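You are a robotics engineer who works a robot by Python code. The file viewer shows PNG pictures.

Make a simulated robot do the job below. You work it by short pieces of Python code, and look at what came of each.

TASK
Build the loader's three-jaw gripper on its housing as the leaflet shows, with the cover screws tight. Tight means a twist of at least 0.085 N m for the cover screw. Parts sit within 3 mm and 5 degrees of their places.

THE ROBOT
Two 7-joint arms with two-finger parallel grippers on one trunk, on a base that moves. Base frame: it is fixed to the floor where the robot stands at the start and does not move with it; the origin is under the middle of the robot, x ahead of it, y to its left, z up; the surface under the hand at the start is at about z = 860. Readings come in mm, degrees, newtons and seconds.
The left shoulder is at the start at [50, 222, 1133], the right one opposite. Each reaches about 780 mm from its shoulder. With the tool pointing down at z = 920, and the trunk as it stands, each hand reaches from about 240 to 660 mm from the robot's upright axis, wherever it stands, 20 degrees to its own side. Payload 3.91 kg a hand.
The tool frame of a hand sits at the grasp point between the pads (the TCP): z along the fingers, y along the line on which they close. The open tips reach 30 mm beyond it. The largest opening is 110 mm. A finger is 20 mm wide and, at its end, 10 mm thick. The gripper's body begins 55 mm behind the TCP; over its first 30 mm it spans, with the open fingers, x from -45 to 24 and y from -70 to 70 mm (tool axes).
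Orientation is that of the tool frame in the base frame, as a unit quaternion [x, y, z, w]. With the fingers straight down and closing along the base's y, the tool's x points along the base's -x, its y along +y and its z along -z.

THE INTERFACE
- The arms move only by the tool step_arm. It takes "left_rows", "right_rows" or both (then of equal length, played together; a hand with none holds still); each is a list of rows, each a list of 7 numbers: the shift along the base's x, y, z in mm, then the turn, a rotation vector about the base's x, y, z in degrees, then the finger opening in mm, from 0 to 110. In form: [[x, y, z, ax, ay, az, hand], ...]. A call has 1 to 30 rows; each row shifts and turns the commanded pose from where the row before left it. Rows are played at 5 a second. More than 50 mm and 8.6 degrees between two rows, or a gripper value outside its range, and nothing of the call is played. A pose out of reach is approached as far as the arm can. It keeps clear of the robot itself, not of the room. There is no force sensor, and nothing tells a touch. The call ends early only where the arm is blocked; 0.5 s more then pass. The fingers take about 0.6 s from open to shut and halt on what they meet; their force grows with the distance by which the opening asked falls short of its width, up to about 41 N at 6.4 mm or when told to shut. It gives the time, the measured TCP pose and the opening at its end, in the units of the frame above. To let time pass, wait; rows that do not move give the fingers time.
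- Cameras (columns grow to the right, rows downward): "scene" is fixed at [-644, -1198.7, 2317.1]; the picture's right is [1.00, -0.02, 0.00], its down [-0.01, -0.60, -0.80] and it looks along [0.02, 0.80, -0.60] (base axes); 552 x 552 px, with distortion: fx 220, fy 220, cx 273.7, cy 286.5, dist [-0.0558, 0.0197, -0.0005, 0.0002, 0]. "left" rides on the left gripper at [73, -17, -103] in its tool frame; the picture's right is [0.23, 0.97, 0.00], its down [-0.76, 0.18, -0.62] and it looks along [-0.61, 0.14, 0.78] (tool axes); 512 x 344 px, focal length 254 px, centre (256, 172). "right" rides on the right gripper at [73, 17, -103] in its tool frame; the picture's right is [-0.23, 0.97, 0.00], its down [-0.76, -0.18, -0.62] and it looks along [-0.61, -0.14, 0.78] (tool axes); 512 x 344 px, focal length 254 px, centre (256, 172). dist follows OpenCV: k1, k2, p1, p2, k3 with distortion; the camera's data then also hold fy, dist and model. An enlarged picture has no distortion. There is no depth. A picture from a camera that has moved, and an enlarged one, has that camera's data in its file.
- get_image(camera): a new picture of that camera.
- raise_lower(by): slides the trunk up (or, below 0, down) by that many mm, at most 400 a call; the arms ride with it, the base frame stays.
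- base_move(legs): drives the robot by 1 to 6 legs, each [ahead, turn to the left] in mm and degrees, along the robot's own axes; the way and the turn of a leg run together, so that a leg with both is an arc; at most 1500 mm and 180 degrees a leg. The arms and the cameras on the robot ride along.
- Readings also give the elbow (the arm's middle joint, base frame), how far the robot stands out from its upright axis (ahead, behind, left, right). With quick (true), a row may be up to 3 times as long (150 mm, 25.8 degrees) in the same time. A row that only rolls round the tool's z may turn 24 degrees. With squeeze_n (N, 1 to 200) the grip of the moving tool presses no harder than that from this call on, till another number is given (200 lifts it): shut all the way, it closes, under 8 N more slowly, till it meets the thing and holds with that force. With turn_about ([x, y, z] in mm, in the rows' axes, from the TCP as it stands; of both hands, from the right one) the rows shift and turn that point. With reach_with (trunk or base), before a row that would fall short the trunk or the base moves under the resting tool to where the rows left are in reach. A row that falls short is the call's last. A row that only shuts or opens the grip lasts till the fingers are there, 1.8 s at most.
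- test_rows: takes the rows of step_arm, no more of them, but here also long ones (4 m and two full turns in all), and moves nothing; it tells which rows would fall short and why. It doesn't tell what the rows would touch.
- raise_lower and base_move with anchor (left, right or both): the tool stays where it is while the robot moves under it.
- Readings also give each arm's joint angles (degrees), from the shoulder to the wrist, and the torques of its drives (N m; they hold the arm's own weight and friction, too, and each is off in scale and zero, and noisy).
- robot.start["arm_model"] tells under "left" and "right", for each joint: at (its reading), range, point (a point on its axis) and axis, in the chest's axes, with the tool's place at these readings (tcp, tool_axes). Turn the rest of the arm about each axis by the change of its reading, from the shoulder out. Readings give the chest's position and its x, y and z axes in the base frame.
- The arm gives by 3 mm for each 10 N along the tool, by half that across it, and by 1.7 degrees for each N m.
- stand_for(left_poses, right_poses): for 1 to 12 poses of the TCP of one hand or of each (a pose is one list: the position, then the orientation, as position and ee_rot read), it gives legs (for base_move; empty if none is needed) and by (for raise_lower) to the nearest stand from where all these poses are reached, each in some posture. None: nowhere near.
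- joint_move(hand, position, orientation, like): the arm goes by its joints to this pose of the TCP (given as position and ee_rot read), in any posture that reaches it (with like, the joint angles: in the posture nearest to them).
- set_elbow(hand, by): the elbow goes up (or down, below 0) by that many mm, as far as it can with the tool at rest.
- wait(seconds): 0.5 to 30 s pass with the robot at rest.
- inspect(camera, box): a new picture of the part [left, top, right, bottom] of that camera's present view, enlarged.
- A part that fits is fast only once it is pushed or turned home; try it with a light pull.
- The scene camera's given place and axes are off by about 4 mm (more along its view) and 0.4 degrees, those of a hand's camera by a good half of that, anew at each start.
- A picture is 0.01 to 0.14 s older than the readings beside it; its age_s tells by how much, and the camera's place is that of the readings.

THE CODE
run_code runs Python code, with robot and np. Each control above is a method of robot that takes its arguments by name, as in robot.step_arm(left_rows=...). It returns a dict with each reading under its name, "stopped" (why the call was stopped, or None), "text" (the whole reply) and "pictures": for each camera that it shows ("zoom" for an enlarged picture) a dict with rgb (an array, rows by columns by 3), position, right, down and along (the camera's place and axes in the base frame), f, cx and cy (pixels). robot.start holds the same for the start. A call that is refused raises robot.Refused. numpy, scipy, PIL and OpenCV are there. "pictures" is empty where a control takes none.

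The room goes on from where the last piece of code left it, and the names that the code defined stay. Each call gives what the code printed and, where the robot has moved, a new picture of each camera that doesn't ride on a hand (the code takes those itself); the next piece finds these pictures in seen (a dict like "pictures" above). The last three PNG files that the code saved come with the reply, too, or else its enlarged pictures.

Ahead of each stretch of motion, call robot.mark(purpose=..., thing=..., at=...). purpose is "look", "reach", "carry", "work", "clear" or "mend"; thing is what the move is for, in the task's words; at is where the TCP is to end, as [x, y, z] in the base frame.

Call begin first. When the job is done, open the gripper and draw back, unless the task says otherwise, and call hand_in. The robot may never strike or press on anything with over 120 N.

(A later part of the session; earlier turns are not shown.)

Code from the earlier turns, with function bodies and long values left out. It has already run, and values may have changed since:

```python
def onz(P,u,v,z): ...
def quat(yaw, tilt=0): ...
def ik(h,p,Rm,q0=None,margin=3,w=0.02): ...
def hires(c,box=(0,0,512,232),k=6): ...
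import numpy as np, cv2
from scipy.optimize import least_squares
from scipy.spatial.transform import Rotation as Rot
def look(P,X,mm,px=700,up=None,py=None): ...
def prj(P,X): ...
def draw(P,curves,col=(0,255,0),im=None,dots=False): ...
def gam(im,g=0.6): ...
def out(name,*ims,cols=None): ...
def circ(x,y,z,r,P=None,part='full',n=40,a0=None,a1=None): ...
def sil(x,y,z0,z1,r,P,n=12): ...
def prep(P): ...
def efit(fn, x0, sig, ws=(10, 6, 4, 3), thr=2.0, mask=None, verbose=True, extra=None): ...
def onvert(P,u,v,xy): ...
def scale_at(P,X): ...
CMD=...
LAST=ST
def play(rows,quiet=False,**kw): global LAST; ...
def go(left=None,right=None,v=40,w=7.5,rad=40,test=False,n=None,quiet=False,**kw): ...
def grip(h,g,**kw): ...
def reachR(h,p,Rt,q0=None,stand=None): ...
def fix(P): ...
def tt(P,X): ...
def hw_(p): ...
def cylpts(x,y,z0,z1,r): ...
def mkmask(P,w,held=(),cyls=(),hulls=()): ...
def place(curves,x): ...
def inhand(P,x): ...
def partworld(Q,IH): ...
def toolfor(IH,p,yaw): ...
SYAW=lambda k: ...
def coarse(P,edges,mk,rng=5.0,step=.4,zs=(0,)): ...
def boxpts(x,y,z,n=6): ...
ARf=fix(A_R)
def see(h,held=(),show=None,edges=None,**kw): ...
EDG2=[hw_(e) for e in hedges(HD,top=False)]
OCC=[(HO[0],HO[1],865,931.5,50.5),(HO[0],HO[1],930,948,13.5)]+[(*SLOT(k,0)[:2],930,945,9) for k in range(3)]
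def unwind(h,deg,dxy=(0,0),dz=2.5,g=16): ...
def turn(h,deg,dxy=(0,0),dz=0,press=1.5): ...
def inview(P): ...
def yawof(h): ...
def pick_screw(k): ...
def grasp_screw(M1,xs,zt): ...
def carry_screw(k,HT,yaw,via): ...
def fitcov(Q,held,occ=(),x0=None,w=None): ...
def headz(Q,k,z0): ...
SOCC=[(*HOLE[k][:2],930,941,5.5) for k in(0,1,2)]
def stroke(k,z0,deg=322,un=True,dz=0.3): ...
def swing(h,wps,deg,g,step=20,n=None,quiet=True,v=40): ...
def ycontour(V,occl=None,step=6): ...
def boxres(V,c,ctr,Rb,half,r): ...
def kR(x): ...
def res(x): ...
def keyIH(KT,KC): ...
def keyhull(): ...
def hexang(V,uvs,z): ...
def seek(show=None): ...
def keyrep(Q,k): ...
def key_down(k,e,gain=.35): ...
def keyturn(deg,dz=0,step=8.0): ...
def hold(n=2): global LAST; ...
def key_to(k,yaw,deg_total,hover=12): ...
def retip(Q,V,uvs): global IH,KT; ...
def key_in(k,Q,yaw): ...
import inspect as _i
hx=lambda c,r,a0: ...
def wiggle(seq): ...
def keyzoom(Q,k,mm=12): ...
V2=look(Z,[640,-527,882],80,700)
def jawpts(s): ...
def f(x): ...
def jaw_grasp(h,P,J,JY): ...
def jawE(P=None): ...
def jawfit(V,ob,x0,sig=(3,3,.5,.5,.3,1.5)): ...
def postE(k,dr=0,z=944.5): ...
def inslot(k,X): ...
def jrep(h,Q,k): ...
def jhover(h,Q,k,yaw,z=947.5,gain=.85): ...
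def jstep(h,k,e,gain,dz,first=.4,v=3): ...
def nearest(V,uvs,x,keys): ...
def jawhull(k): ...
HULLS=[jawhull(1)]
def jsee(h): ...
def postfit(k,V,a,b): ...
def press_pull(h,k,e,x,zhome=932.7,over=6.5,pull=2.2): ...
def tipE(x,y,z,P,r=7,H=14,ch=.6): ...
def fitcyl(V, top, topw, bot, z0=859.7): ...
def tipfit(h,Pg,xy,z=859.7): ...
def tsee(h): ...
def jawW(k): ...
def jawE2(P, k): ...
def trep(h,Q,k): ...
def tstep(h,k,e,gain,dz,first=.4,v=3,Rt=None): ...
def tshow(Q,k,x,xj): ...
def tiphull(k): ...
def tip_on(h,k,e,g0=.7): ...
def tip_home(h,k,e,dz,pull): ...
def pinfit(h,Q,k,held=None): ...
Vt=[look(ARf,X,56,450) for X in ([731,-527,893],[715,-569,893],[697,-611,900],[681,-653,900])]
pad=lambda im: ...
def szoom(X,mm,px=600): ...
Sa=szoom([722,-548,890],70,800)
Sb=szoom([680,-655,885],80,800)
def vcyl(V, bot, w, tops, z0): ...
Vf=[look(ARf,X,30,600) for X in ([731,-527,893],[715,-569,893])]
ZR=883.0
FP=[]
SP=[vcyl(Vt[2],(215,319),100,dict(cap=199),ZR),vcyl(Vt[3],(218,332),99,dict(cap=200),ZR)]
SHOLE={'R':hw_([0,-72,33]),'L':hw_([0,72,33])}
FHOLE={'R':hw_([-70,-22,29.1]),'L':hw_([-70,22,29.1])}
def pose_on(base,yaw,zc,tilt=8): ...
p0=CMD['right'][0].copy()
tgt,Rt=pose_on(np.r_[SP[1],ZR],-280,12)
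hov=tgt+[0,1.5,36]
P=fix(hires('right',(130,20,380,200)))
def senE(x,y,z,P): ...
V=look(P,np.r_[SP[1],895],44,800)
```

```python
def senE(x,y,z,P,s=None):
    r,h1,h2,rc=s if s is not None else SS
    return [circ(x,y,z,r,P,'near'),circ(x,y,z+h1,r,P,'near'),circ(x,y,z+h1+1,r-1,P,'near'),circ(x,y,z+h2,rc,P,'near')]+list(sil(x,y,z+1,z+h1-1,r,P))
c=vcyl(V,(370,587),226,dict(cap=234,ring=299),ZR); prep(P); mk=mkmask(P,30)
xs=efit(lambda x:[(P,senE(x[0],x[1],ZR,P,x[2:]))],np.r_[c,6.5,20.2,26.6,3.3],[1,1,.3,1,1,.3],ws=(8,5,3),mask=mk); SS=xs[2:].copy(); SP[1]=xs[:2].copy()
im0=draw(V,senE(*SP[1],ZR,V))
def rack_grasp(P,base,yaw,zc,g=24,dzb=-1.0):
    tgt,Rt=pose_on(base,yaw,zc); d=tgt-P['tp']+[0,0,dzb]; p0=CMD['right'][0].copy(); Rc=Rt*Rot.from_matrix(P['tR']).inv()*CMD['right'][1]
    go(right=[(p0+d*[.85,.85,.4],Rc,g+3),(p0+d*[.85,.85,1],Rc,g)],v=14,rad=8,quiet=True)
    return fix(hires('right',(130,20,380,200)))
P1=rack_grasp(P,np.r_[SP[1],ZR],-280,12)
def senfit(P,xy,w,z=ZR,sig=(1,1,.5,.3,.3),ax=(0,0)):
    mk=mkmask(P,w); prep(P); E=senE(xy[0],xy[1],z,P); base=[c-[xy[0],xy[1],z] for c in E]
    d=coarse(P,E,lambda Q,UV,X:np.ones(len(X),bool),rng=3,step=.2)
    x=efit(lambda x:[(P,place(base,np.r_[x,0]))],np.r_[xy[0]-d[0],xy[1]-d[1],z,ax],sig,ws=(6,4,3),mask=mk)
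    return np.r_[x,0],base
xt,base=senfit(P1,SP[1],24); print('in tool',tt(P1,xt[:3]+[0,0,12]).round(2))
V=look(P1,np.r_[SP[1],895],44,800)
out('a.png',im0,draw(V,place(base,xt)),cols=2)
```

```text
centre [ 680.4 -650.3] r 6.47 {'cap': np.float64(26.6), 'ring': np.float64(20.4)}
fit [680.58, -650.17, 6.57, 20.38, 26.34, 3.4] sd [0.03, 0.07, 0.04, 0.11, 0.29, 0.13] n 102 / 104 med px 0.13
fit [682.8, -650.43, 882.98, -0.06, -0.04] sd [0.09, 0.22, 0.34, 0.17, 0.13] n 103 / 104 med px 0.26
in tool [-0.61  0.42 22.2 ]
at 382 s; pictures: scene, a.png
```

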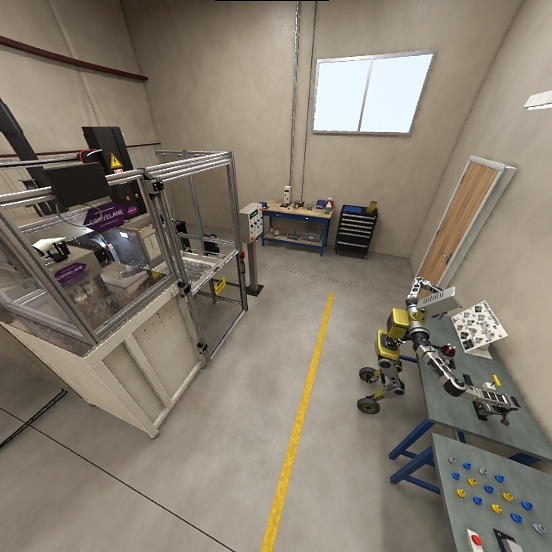

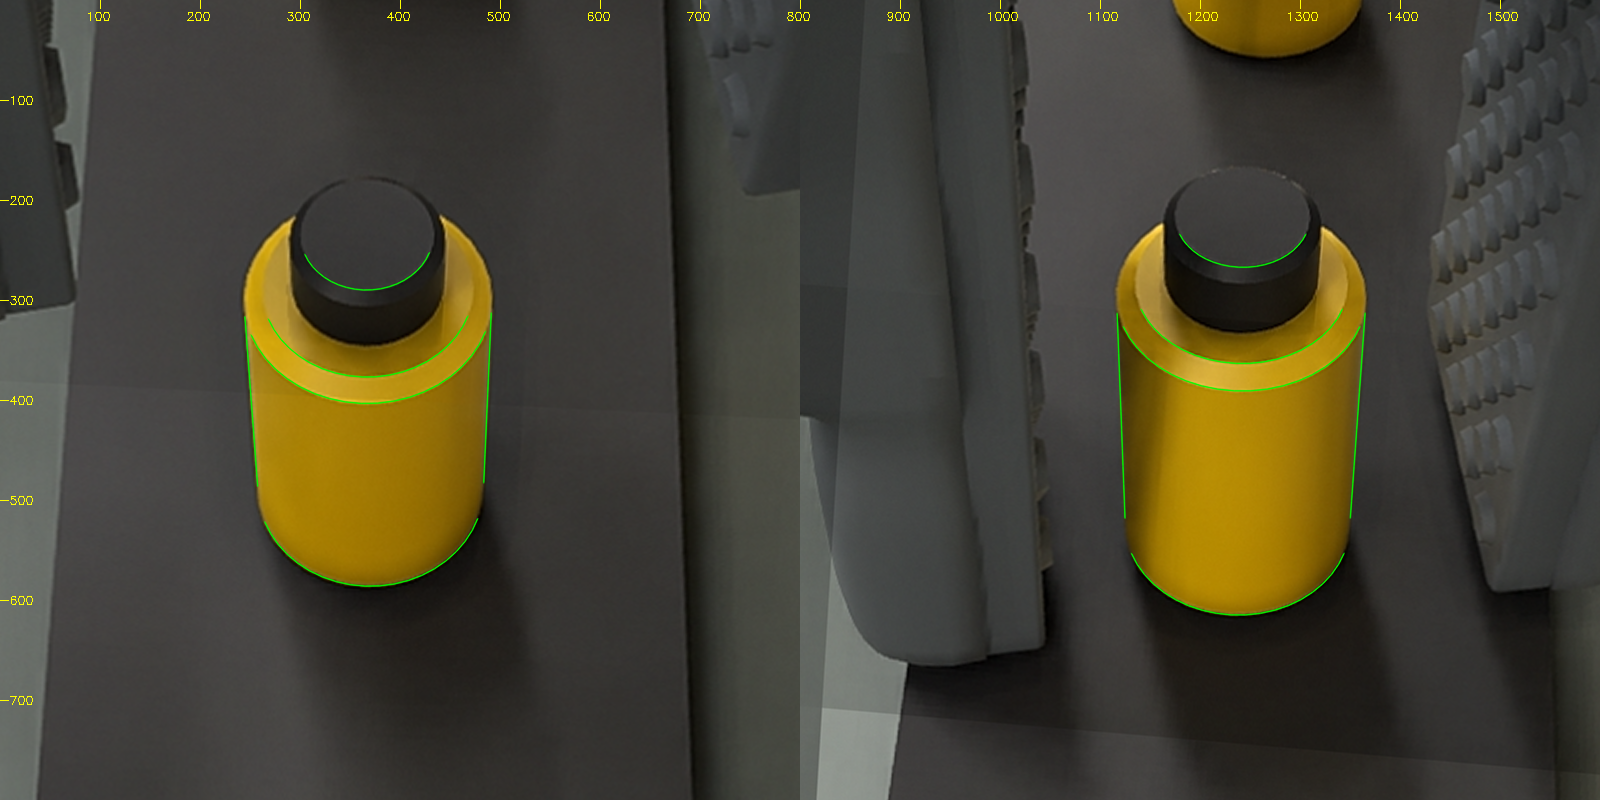

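```python
grip('right',0)
Pg=fix(hires('right',(130,20,380,200)))
xt,base=senfit(Pg,xt[:2],LAST['right_gripper_width']+1); xt[5]=80; IH=inhand(Pg,xt); print(IH[0].round(2),Rot.from_matrix(IH[1]).as_euler('xyz',degrees=True).round(2))
V=look(Pg,np.r_[SP[1],895],44,800); im0=draw(V,place(base,np.r_[xt[:5],0]))
HL=SHOLE['R']; yaw=80
tp,Rt=toolfor(IH,HL+[0,0,30]-[1,0,1.5],yaw); p0=CMD['right'][0].copy()
robot.mark(purpose='carry',thing='yellow sensor',at=[float(v) for v in toolfor(IH,HL,yaw)[0]])
go(right=[(p0+[0,0,22],None,0)],v=9,quiet=True); print(LAST['right_joint torques'],LAST['right_position'],CMD['right'][0])
go(right=[(p0+[0,0,66],None,0),(np.r_[tp[:2]-[3,50],p0[2]+62],Rt,0),(tp,Rt,0)],v=40,rad=22)
SH=[boxpts((-14,12),(-8,8),(0,52))]
def ssee(h='right',**kw): return see(h,SH,edges=EDG2,occ=OCC+SOCC,hulls=HULLS,**kw)
Q=ssee(show='b.png'); x=partworld(Q,IH); print((x[:3]-HL).round(2),x[3:].round(2))
V=look(Q,HL+[0,0,14],50,800)
out('a.png',im0,draw(V,senE(*x[:3],V)+[circ(*HL,5)],im=gam(V['rgb'],.8)),cols=2)
```

```text
right pos [682.7, -653.6, 917.0] err [1.4, -2.1, 1.9] rot err [0.16, 0.23, 0.13] grip 11.6 
   q [93.1, 67.5, -100.2, 76.2, -78.8, 83.8, 86.3] tau [8.24, -0.16, 8.23, 0.01, 0.18, 0.0, 0.03] elbow [405.3, -598.4, 1139.7]
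t 382.8 chest [410.6, -77.6, 1134.5] stopped None
fit [683.47, -650.51, 883.28, -0.12, 0.19] sd [0.16, 0.26, 0.4, 0.2, 0.24] n 41 / 104 med px 0.35
[ 0.97 -0.37 33.58] [-179.92   -8.39 -179.94]
[8.09, -1.09, 7.67, -0.22, 0.19, 0.09, -0.05] [682.7, -652.7, 937.0] [ 681.25192566 -651.4672578   937.10706808]
right pos [701.9, -284.1, 956.8] err [3.4, -1.4, 1.9] rot err [-0.07, 0.17, 0.02] grip 11.6 
   q [99.4, 39.4, -97.5, 121.4, -81.6, 77.3, 159.8] tau [7.96, 0.39, 7.6, -0.29, 0.09, -0.19, -0.01] elbow [539.3, -547.6, 1169.8]
t 386.9 chest [409.7, -75.7, 1132.9] stopped None
fit [1.63, -0.89, 0.11, 0.08, -0.05, -0.02] sd [0.28, 0.17, 0.17, 0.06, 0.07, 0.04] n 136 / 296 med px 0.26
[ 3.05 -0.55 31.3 ] [ 0.07  0.15 79.98]
at 387 s; pictures: scene, a.png
```

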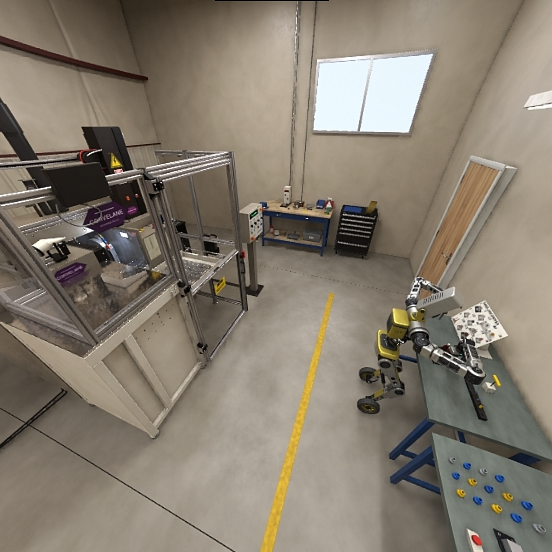

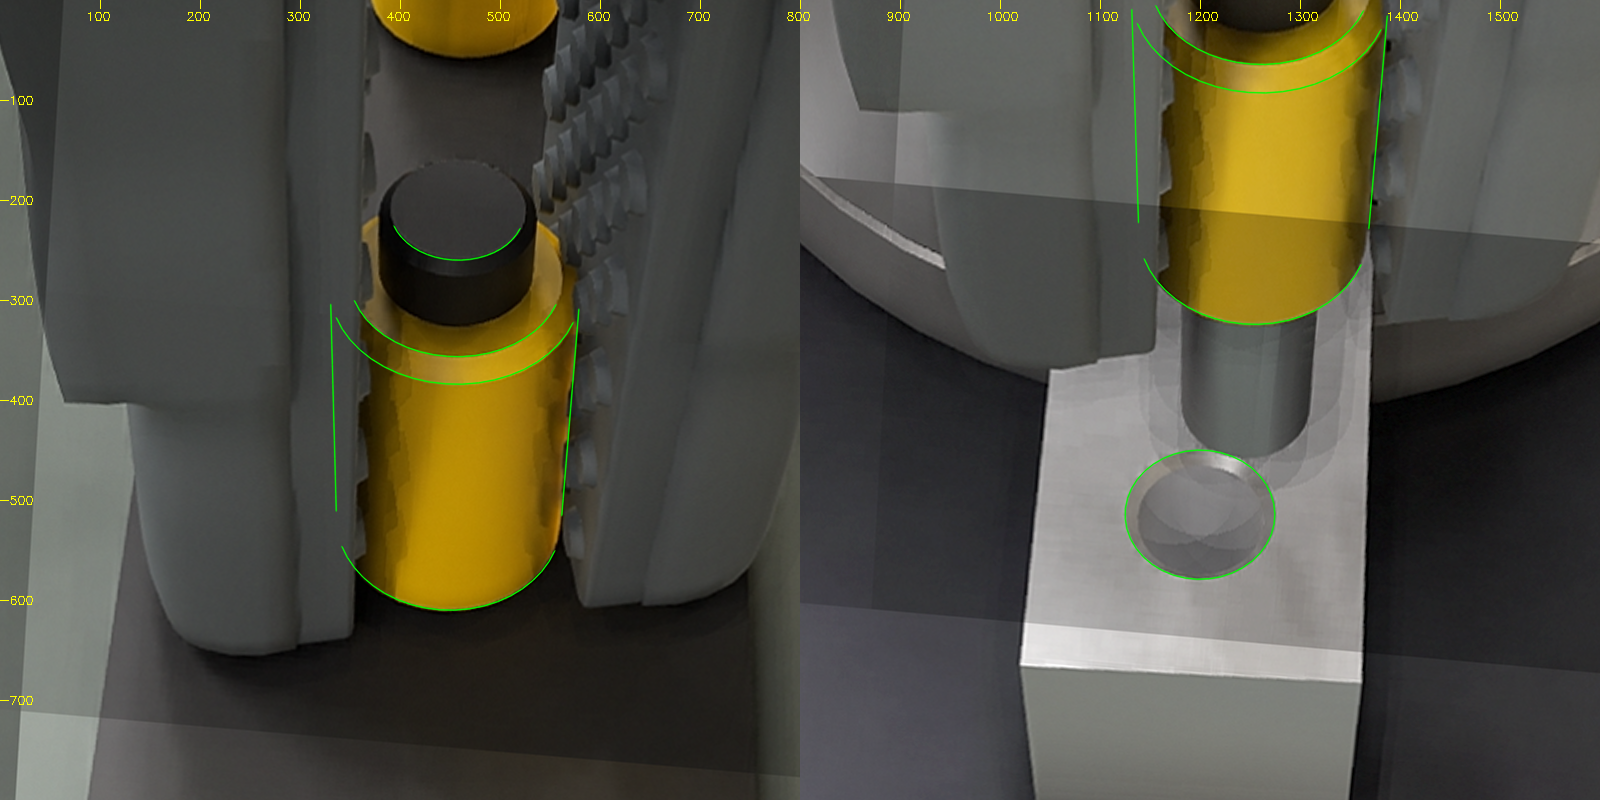

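```python
def stemlen(V,x,v,r):
    f=lambda L:prj(V,place([circ(0,0,-L[0],r,n=180)],np.r_[x[:5],0])[0])[:,1].max()-v
    return least_squares(f,[15.]).x[0]
rs=128/2*scale_at(V,x[:3]-[0,0,14]); SL=stemlen(V,x,457,rs); print(rs,SL)
def srep(Q,HL,L):
    x=partworld(Q,IH); end=place([np.array([[0,0,-L]])],x)[0][0]; e=end-HL
    print('stem end - mouth',e.round(2),'shoulder',(x[2]-HL[2]).round(2),'tilt',x[3:5].round(2),'yaw',x[5].round(1),'lag',(Q['tp'][2]-CMD['right'][0][2]).round(2),'tau',LAST['right_joint torques']); return e,x
def sstep(HL,L,e,gain,dz,first=.4,v=3,Rt=None):
    p0=CMD['right'][0].copy(); go(right=[(p0+np.r_[-e[:2]*gain,dz*first],Rt,0),(p0+np.r_[-e[:2]*gain,dz],Rt,0)],v=v,rad=.3 if abs(dz)<10 else 2,quiet=True)
    Q=ssee(); return (Q,)+srep(Q,HL,L)
def sshow(Q,HL,x,L,E=None,r=4):
    V=look(Q,HL+[0,0,6],36,700); out('a.png',draw(V,(E or senE)(*x[:3],V)+[circ(*HL,5),circ(x[0],x[1],x[2]-L,r,V,'near')],im=gam(V['rgb'],.8)))
e,x=srep(Q,HL,SL)
Q,e,x=sstep(HL,SL,e,.65,2.2-e[2],first=.6,v=7)
sshow(Q,HL,x,SL)
```

```text
3.941016322570667 18.42161800614133
stem end - mouth [ 3.   -0.52 12.88] shoulder 31.3 tilt [0.07 0.15] yaw 80.0 lag 2.8 tau [7.96, 0.39, 7.6, -0.29, 0.09, -0.19, -0.01]
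fit [1.94, -1.34, 0.01, 0.15, -0.05, -0.09] sd [0.29, 0.22, 0.2, 0.08, 0.08, 0.05] n 105 / 296 med px 0.36
stem end - mouth [-1.06 -1.69  0.98] shoulder 19.41 tilt [0.11 0.23] yaw 80.0 lag 1.59 tau [8.39, 0.05, 7.24, 0.08, 0.03, -0.2, 0.06]
at 388 s; pictures: scene, a.png
```

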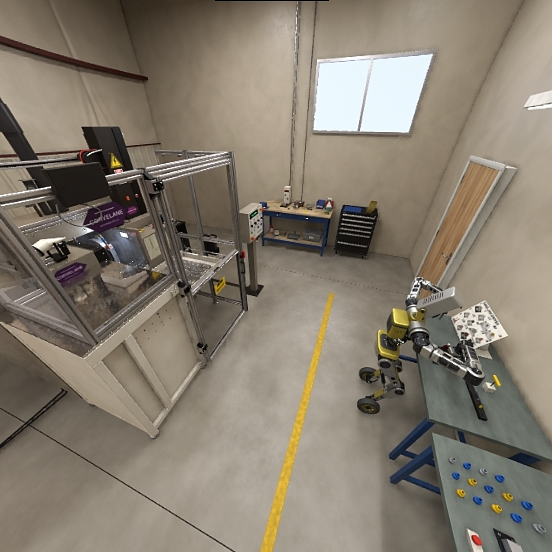

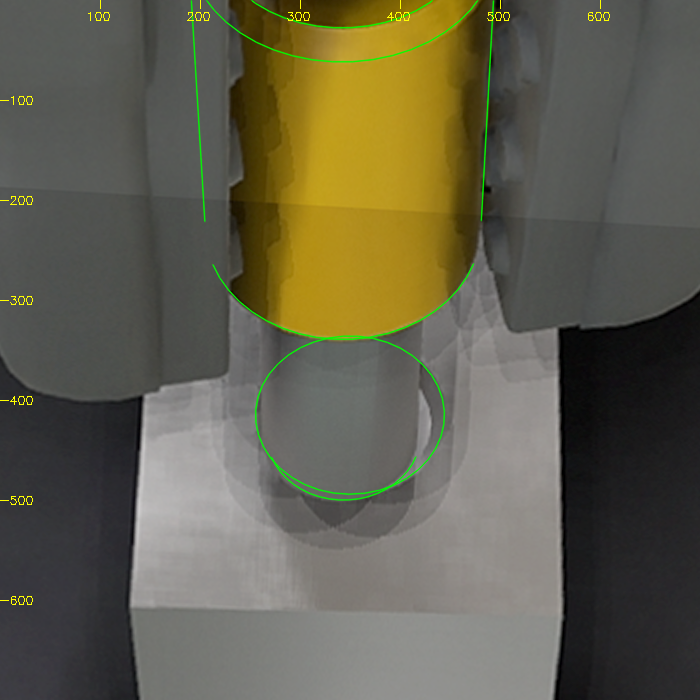

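```python
Q,e,x=sstep(HL,SL,e,.55,.2,first=.5,v=2)
if np.linalg.norm(e[:2])<.75: Q,e,x=sstep(HL,SL,e,.5,-5-e[2],first=.08,v=2.5)
sshow(Q,HL,x,SL)
```

```text
fit [0.15, -2.03, -0.19, 0.09, -0.11, 0.06] sd [0.29, 0.23, 0.22, 0.08, 0.08, 0.05] n 108 / 296 med px 0.24
stem end - mouth [-0.27 -0.71  2.04] shoulder 20.46 tilt [-0.   0.2] yaw 79.9 lag 2.44 tau [8.8, -0.63, 7.61, -0.69, 0.14, 0.01, 0.05]
at 388 s; pictures: scene, a.png
```

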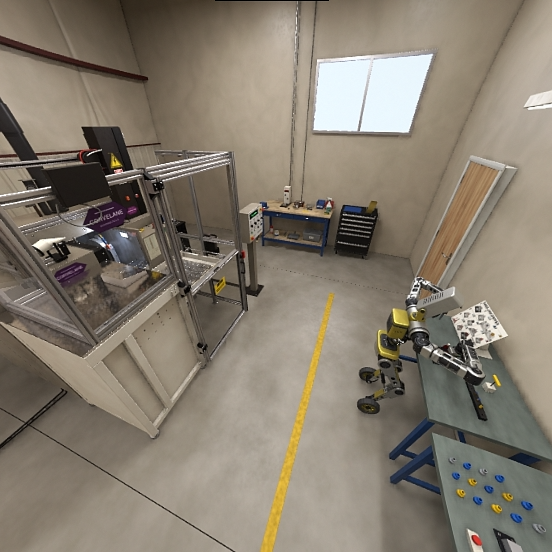

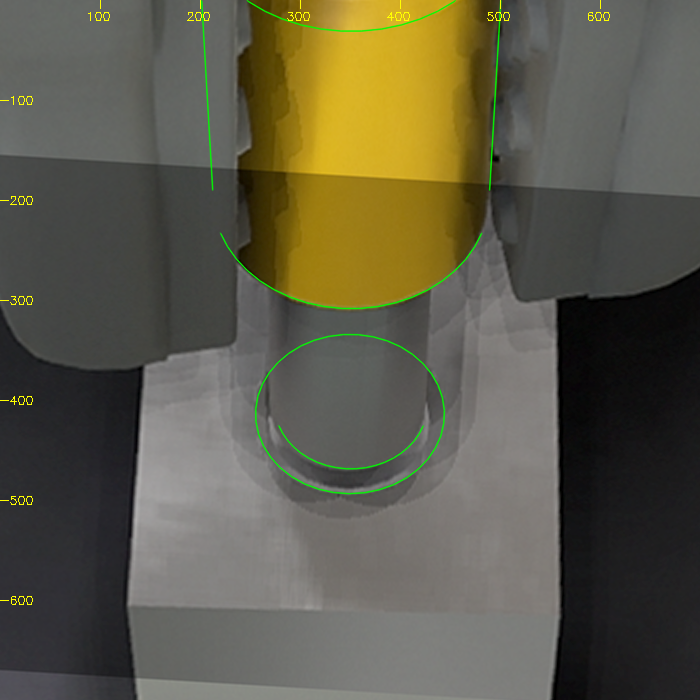

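```python
Q,e,x=sstep(HL,SL,e,.5,-5-e[2],first=.08,v=2.5)
sshow(Q,HL,x,SL)
```

```text
fit [0.6, -0.97, -0.94, 0.12, 0.0, -0.15] sd [0.29, 0.2, 0.18, 0.07, 0.08, 0.05] n 105 / 296 med px 0.29
stem end - mouth [ 0.57  0.5  -2.68] shoulder 15.74 tilt [ 0.3  -0.25] yaw 80.0 lag 4.73 tau [6.78, 0.21, 5.01, 0.34, -0.05, 0.23, 0.03]
at 389 s; pictures: scene, a.png
```

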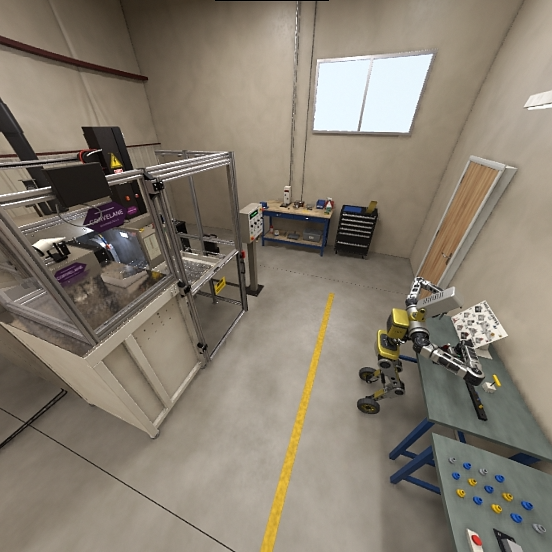

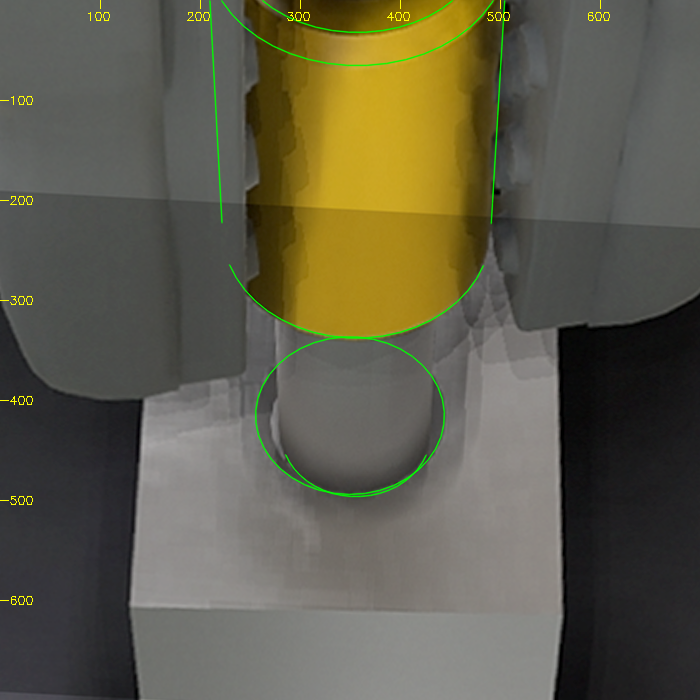

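```python
robot.mark(purpose='work',thing='yellow sensor, press home',at=[float(v) for v in toolfor(IH,HL,80)[0]])
Q,e,x=sstep(HL,SL,np.array([.5,.2]),.6,-4,first=.3,v=2)
sshow(Q,HL,x,SL)
```

```text
fit [0.64, -1.84, 0.54, 0.12, -0.06, -0.04] sd [0.28, 0.23, 0.2, 0.08, 0.07, 0.05] n 98 / 296 med px 0.27
stem end - mouth [ 0.41  0.77 -8.22] shoulder 10.2 tilt [ 0.61 -0.27] yaw 80.0 lag 3.17 tau [7.45, 0.72, 4.98, -0.31, -0.15, 0.84, -0.04]
at 390 s; pictures: scene, a.png
```

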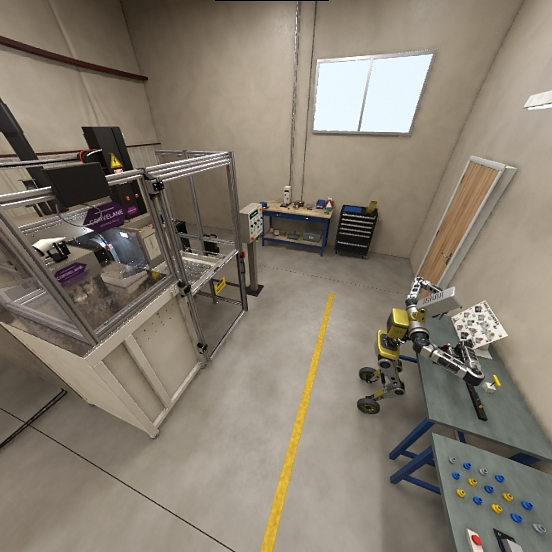

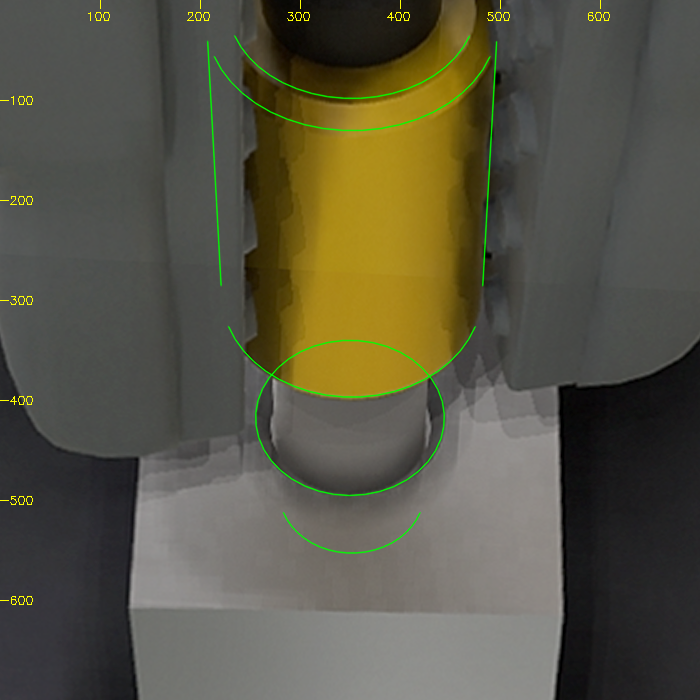

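```python
Q,e,x=sstep(HL,SL,np.array([0,-1.0]),1,-14.5,first=.25,v=3.5)
sshow(Q,HL,x,SL)
```

```text
fit [0.17, -0.49, 2.05, 0.12, -0.07, -0.08] sd [0.28, 0.23, 0.2, 0.09, 0.07, 0.05] n 91 / 296 med px 0.36
stem end - mouth [  0.67   1.34 -19.11] shoulder -0.69 tilt [ 0.29 -0.24] yaw 80.0 lag 6.8 tau [5.06, -0.42, 1.74, -0.27, -0.3, 0.42, 0.05]
at 392 s; pictures: scene, a.png
```

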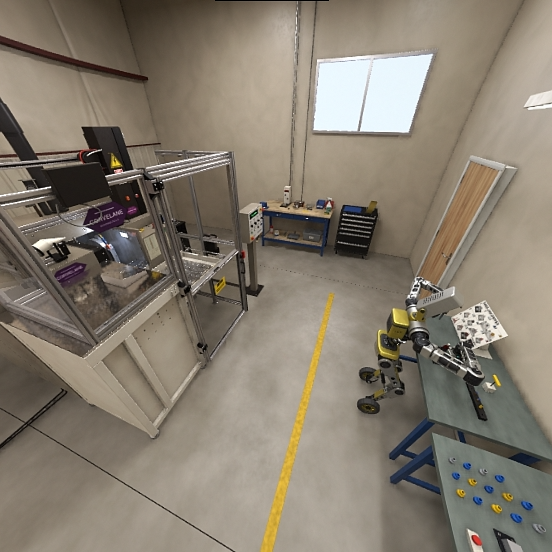

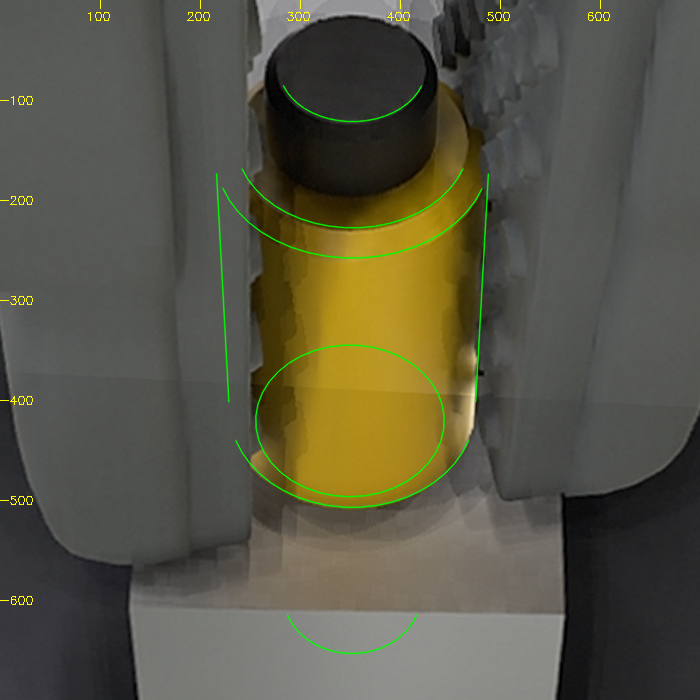

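```python
Q,e,x=sstep(HL,SL,np.array([0,0.]),1,-3.5,first=.5,v=2)
lag=Q['tp'][2]-CMD['right'][0][2]
robot.mark(purpose='work',thing='yellow sensor, light pull',at=[float(v) for v in toolfor(IH,HL,80)[0]])
Q,e,x=sstep(HL,SL,np.array([0,0.]),1,lag+.4-.2,first=.5,v=4)
sshow(Q,HL,x,SL)
```

```text
fit [0.14, -0.55, 2.08, 0.12, -0.06, -0.09] sd [0.28, 0.23, 0.2, 0.09, 0.07, 0.05] n 90 / 296 med px 0.36
stem end - mouth [  0.68   1.31 -19.12] shoulder -0.7 tilt [ 0.26 -0.28] yaw 80.1 lag 10.29 tau [3.52, -0.3, -0.52, 0.1, -0.49, 0.24, 0.0]
fit [0.97, -1.2, 0.27, 0.1, -0.02, -0.09] sd [0.26, 0.24, 0.23, 0.09, 0.07, 0.05] n 91 / 296 med px 0.27
stem end - mouth [  0.54   1.28 -19.03] shoulder -0.61 tilt [ 0.12 -0.13] yaw 80.0 lag -0.1 tau [8.66, 0.42, 7.41, 0.5, 0.38, 0.66, 0.04]
at 394 s; pictures: scene, a.png
```

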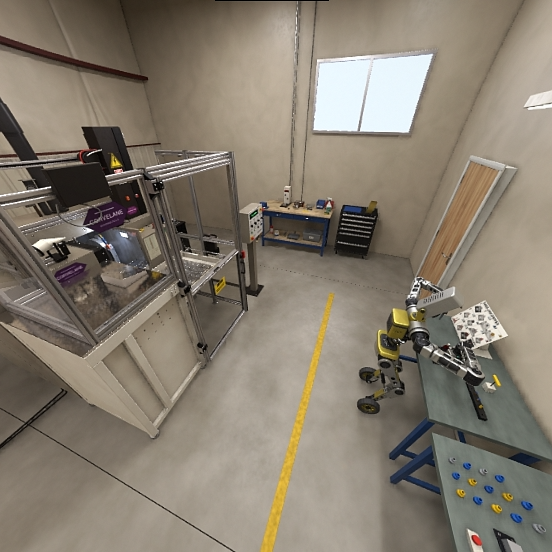

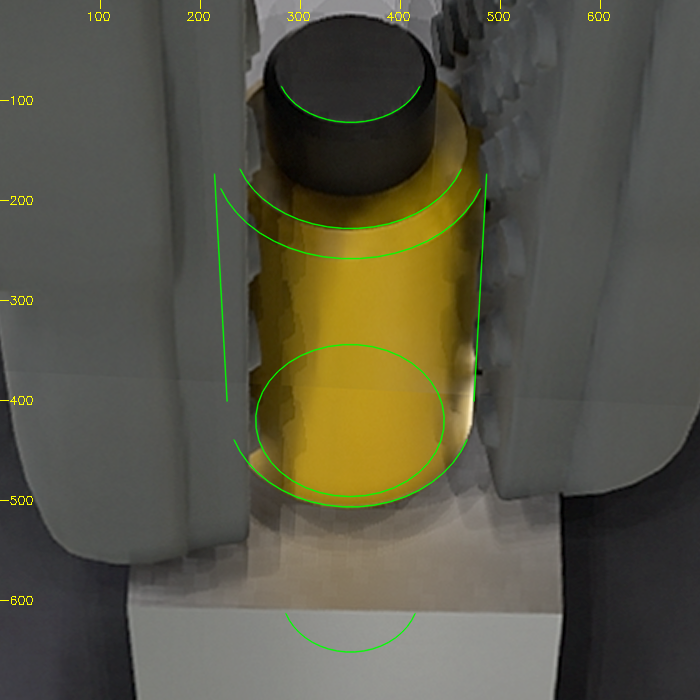

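```python
Q,e,x=sstep(HL,SL,np.array([0,-.6]),1,1.5,first=.5,v=3)
sshow(Q,HL,x,SL)
```

```text
fit [0.91, -1.19, 0.26, 0.09, -0.02, -0.11] sd [0.26, 0.25, 0.23, 0.09, 0.07, 0.05] n 91 / 296 med px 0.27
stem end - mouth [  0.5    1.25 -19.  ] shoulder -0.58 tilt [ 0.03 -0.08] yaw 80.0 lag -1.56 tau [9.72, -0.16, 8.94, 0.98, 0.7, 0.27, 0.01]
at 394 s; pictures: scene, a.png
```

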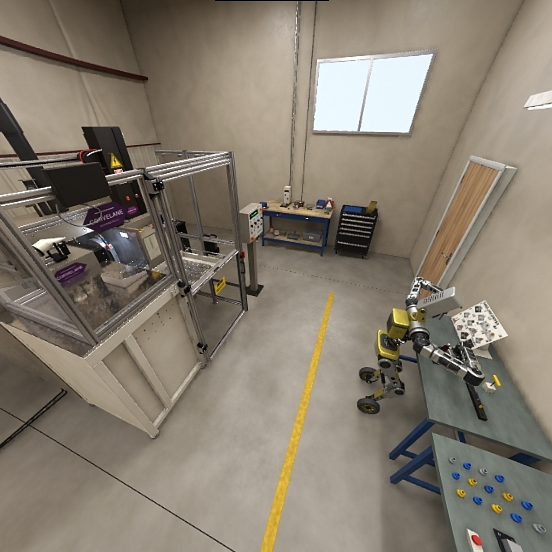

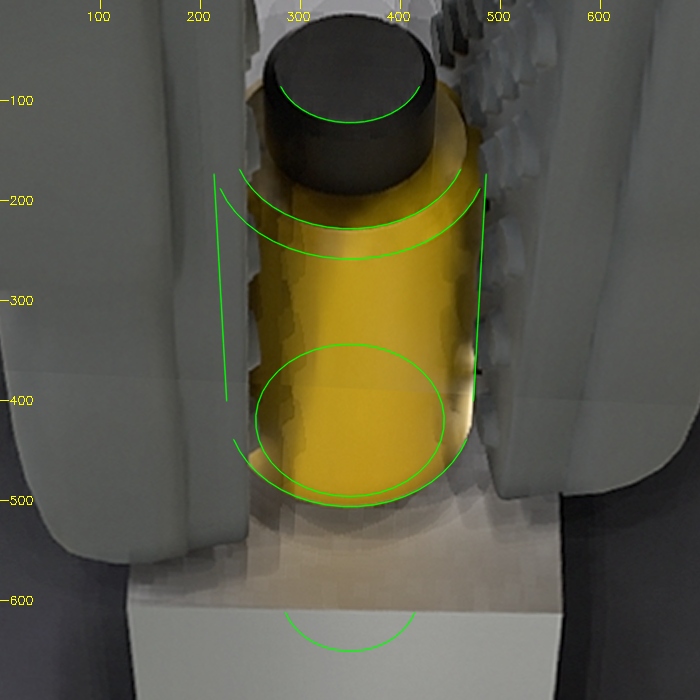

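```python
robot.mark(purpose='clear',thing='yellow sensor',at=[700,-290,970])
play({'right':[[0,0,-2.5,0,0,0,8],[0,0,0,0,0,0,25]]},quiet=True)
HULLS.append(cylpts(HL[0],HL[1],893,921,7.5))
p0=CMD['right'][0].copy(); SP[0]=SP[0]+[-.5,1]
tgt,Rt=pose_on(np.r_[SP[0],ZR],-111.55,13)
robot.mark(purpose='reach',thing='yellow sensor',at=[float(v) for v in tgt])
hov=tgt+[0,2,36]
go(right=[(p0+[0,-1,12],None,25),(p0+[0,-6,50],None,25),(np.r_[700,-370,982],quat(-245,8),28),(np.r_[700,-480,982],quat(-178,8),28),(hov+[0,18,20],quat(-117,8),30),(hov,Rt,30)],v=40,w=19,rad=16,quick=True)
P=fix(hires('right',(130,20,380,200)))
xt,base=senfit(P,SP[0],30)
V=look(P,np.r_[SP[0],895],44,700)
out('a.png',draw(V,place(base,xt)))
```

```text
right pos [701.4, -606.0, 956.0] err [2.6, -1.8, 1.2] rot err [0.13, -0.14, -0.01] grip 29.4 
   q [96.2, 63.9, -95.7, 91.7, -94.2, 93.5, -62.1] tau [8.89, -0.58, 8.22, 0.11, -0.2, 0.09, 0.06] elbow [419.8, -597.1, 1143.5]
t 397.9 chest [410.0, -76.1, 1129.5] stopped None
fit [696.56, -611.28, 882.73, -0.15, -0.02] sd [0.12, 0.18, 0.41, 0.16, 0.14] n 104 / 104 med px 0.13
at 398 s; pictures: scene, a.png
```

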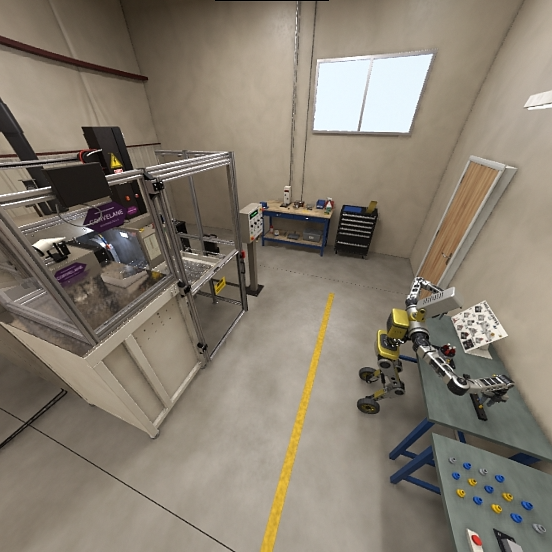

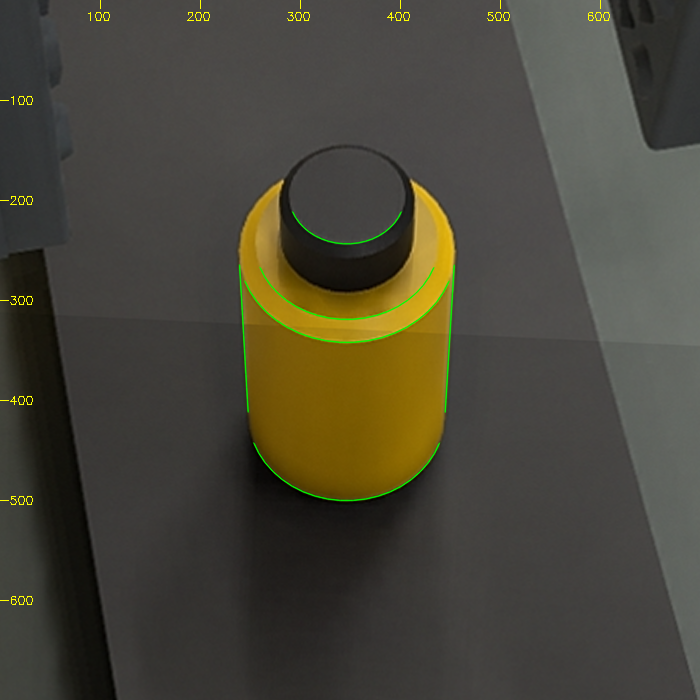

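```python
SP[0]=xt[:2].copy()
P1=rack_grasp(P,np.r_[SP[0],ZR],-111.55,14)
xt,base=senfit(P1,SP[0],24); it=tt(P1,xt[:3]+[0,0,14]); print('in tool',it.round(2))
if abs(it[1])>.9:
    go(right=[(CMD['right'][0]+P1['tR'][:,1]*it[1]*.6,None,20)],quiet=True)
grip('right',0)
Pg=fix(hires('right',(130,20,380,200)))
xt,base=senfit(Pg,xt[:2],LAST['right_gripper_width']+1); xt[5]=-111.55
xs_=xt.copy(); kS=6.5/6.57; xs_[:3]=Pg['position']+(xt[:3]-Pg['position'])*kS
IH=inhand(Pg,xs_); print(IH[0].round(2),Rot.from_matrix(IH[1]).as_euler('xyz',degrees=True).round(2))
V=look(Pg,np.r_[SP[0],895],44,700); out('a.png',draw(V,place(base,np.r_[xt[:5],0])))
```

```text
fit [695.96, -611.4, 882.56, -0.19, 0.07] sd [0.13, 0.21, 0.37, 0.17, 0.15] n 104 / 104 med px 0.20
in tool [-0.71 -0.08 22.22]
right pos [699.2, -608.2, 918.2] err [2.1, -2.3, 1.2] rot err [0.22, -0.01, 0.1] grip 11.3 
   q [92.1, 64.0, -97.9, 91.6, -96.2, 87.7, -61.5] tau [8.21, 0.12, 8.12, 0.25, -0.08, 0.09, -0.04] elbow [424.3, -597.1, 1139.9]
t 400.0 chest [410.1, -76.3, 1133.1] stopped None
fit [695.86, -611.23, 882.84, -0.18, 0.12] sd [0.18, 0.23, 0.4, 0.2, 0.23] n 40 / 104 med px 0.11
[ 2.08 -0.02 34.18] [-179.92   -7.8   179.98]
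at 400 s; pictures: scene, a.png
```

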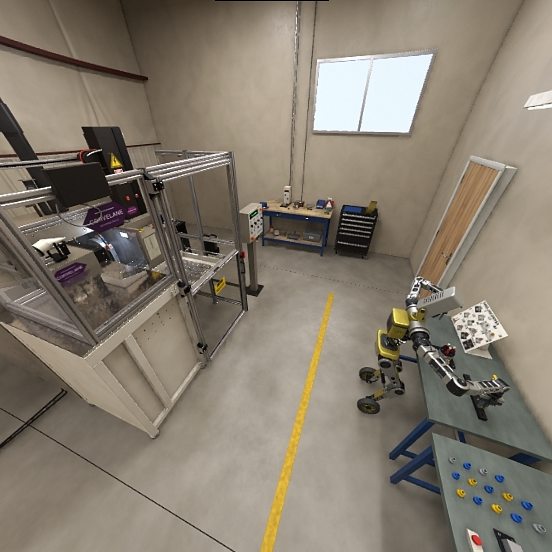

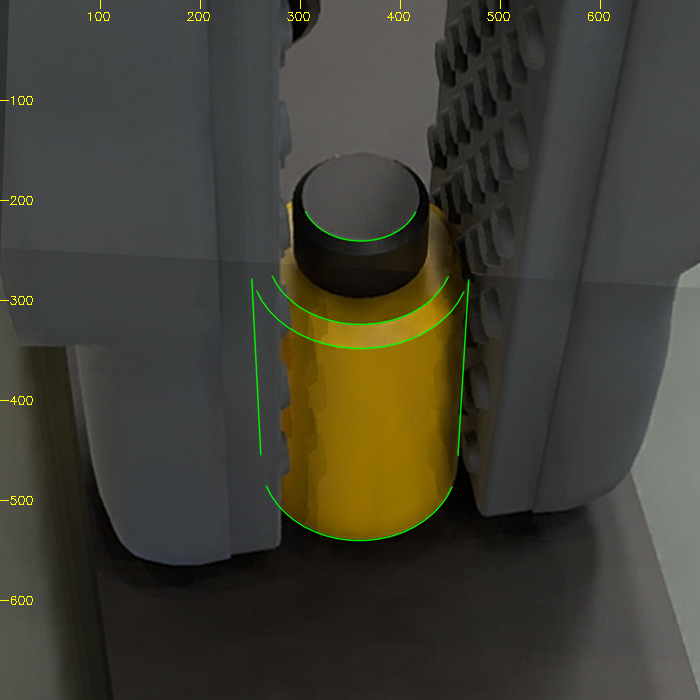

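```python
SS=SS*kS; SL=SL*kS
HL=SHOLE['L']; yaw=-111.55
tp,Rt=toolfor(IH,HL+[0,0,31]-[2,-1,1.8],yaw); p0=CMD['right'][0].copy()
robot.mark(purpose='carry',thing='yellow sensor',at=[float(v) for v in toolfor(IH,HL+[0,0,1],yaw)[0]])
go(right=[(p0+[0,0,22],None,0)],v=11,quiet=True)
go(right=[(p0+[0,0,70],None,0),(np.r_[808,-300,1010],Rt,0),(np.r_[818,-170,1000],Rt,0),(tp+[12,10,22],Rt,0),(tp,Rt,0)],v=40,rad=24)
Q=ssee(show='b.png'); e,x=srep(Q,HL,SL)
V=look(Q,HL+[0,0,14],50,800)
out('a.png',draw(V,senE(*x[:3],V)+[circ(*HL,5),circ(x[0],x[1],x[2]-SL,3.9,V,'near')],im=gam(V['rgb'],.8)))
```

```text
right pos [752.9, -142.9, 955.6] err [0.4, -1.3, -0.7] rot err [-0.05, 0.01, -0.01] grip 11.3 
   q [95.1, -0.1, -93.3, 94.5, -84.5, 94.2, 4.8] tau [9.51, 0.9, 7.99, -0.22, 0.1, 0.26, 0.02] elbow [658.2, -391.8, 1160.7]
t 404.7 chest [409.6, -76.6, 1135.8] stopped None
fit [1.56, 2.76, 0.48, -0.07, 0.04, -0.01] sd [0.23, 0.23, 0.21, 0.09, 0.06, 0.04] n 117 / 296 med px 0.28
stem end - mouth [-0.41  0.53 11.18] shoulder 29.41 tilt [-0.23  0.16] yaw -111.6 lag 0.19 tau [9.51, 0.9, 7.99, -0.22, 0.1, 0.26, 0.02]
at 405 s; pictures: scene, a.png
```

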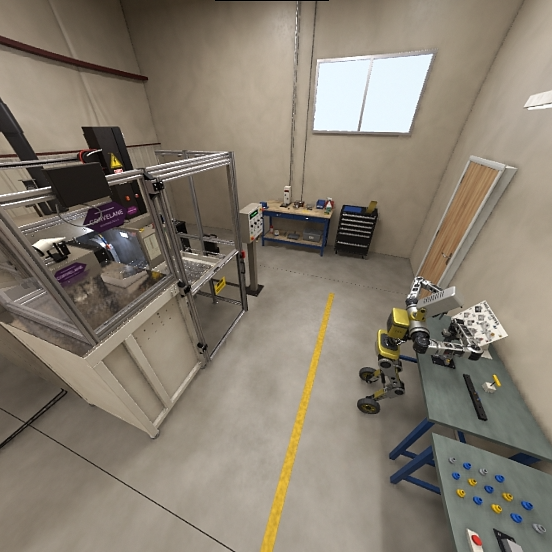

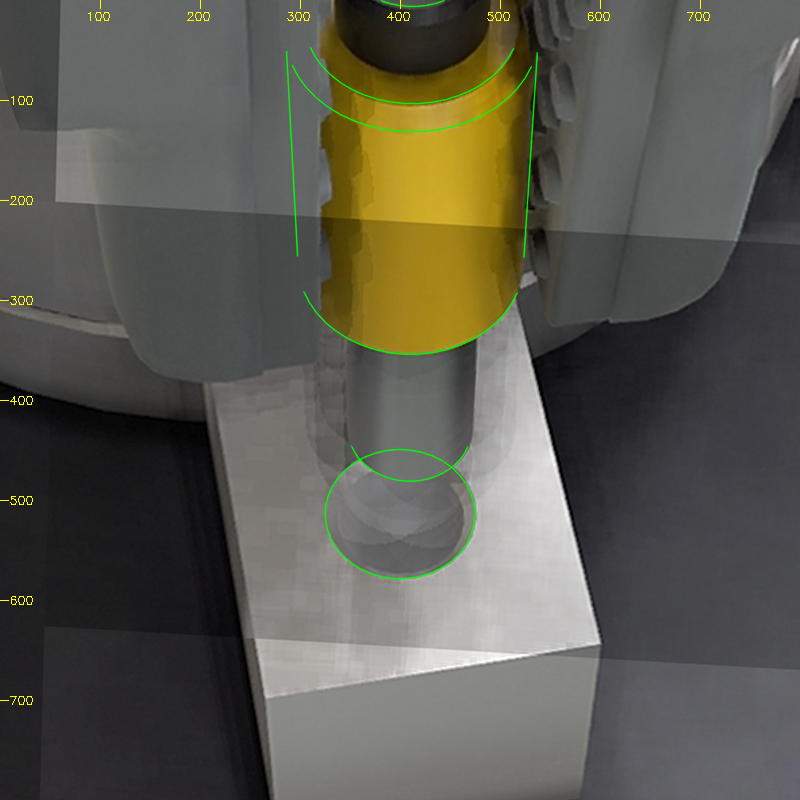

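```python
def stem_in(HL,L,e,g0=.6):
    Q,e,x=sstep(HL,L,e,g0,2.0-e[2],first=.6,v=6)
    if np.linalg.norm(e[:2])>.8: Q,e,x=sstep(HL,L,e,.5,min(0,1.4-e[2]),first=.5,v=2)
    if np.linalg.norm(e[:2])<.85: Q,e,x=sstep(HL,L,e,.35,-7-e[2],first=.08,v=2.5)
    return Q,e,x
Q,e,x=stem_in(HL,SL,e)
sshow(Q,HL,x,SL)
```

```text
fit [2.81, 0.88, 0.71, -0.07, 0.1, 0.01] sd [0.22, 0.22, 0.2, 0.08, 0.06, 0.04] n 110 / 296 med px 0.28
stem end - mouth [0.29 0.39 3.33] shoulder 21.56 tilt [-0.25  0.15] yaw -111.6 lag 1.53 tau [9.03, 0.65, 7.78, 0.19, -0.09, 0.11, 0.07]
fit [2.46, 3.0, -0.08, -0.11, 0.1, 0.03] sd [0.23, 0.23, 0.23, 0.09, 0.07, 0.04] n 101 / 296 med px 0.26
stem end - mouth [ 0.36  0.23 -7.83] shoulder 10.39 tilt [-0.2   0.15] yaw -111.6 lag 0.69 tau [8.82, -0.05, 7.53, -0.05, -0.04, 0.1, 0.06]
at 407 s; pictures: scene, a.png
```

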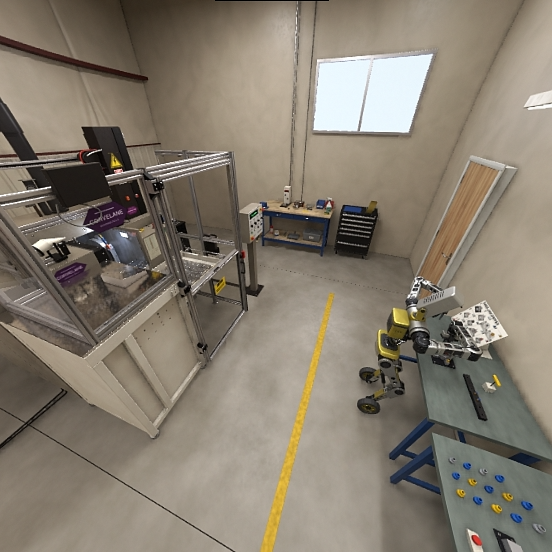

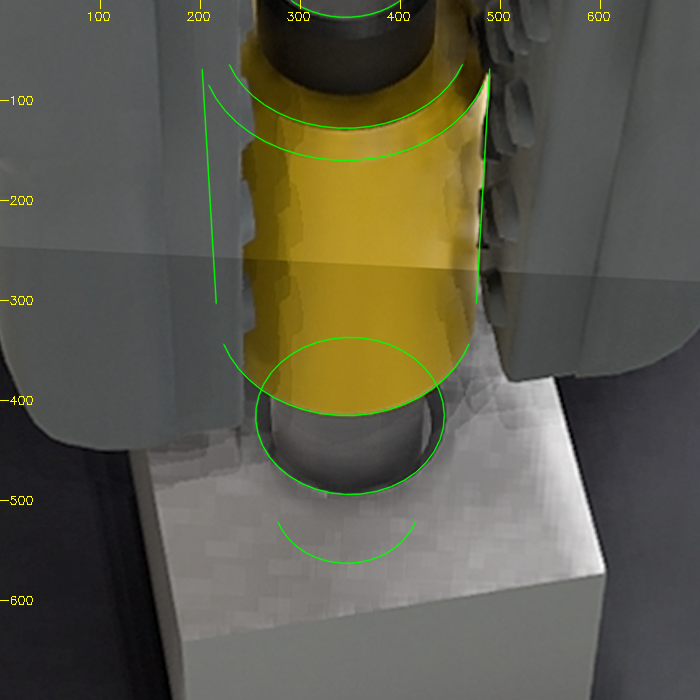

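```python
def seat(thing,HL,L,x,home,yaw,free,over=7,pull=2.0,lat=(0,0)):
    robot.mark(purpose='work',thing=thing+', press home',at=[float(v) for v in toolfor(IH,HL+[0,0,home],yaw)[0]])
    Q,e,x=sstep(HL,L,-np.array(lat,float),1,home-(x[2]-HL[2])-over,first=.25,v=3.5)
    if x[2]-HL[2]>home+.9: return Q,e,x
    lag=Q['tp'][2]-CMD['right'][0][2]
    robot.mark(purpose='work',thing=thing+', light pull',at=[float(v) for v in toolfor(IH,HL+[0,0,home],yaw)[0]])
    return sstep(HL,L,np.zeros(2),1,lag+.1-free+pull,first=.5,v=4)
Q,e,x=seat('yellow sensor',HL,SL,x,1.0,-111.55,.7)
sshow(Q,HL,x,SL)
```

```text
fit [2.98, 2.09, 0.26, -0.1, 0.06, -0.08] sd [0.26, 0.23, 0.22, 0.09, 0.07, 0.05] n 93 / 296 med px 0.26
stem end - mouth [  0.06   0.16 -16.65] shoulder 1.57 tilt [-0.22  0.15] yaw -111.6 lag 8.27 tau [5.6, 0.09, 2.36, -0.85, -0.92, -0.74, -0.01]
fit [2.94, 2.1, 0.28, -0.1, 0.06, -0.07] sd [0.25, 0.23, 0.23, 0.09, 0.07, 0.04] n 93 / 296 med px 0.26
stem end - mouth [  0.02   0.2  -16.63] shoulder 1.59 tilt [-0.16  0.26] yaw -111.5 lag -1.38 tau [11.36, 1.12, 10.23, -0.62, -0.3, 0.7, 0.01]
at 410 s; pictures: scene, a.png
```

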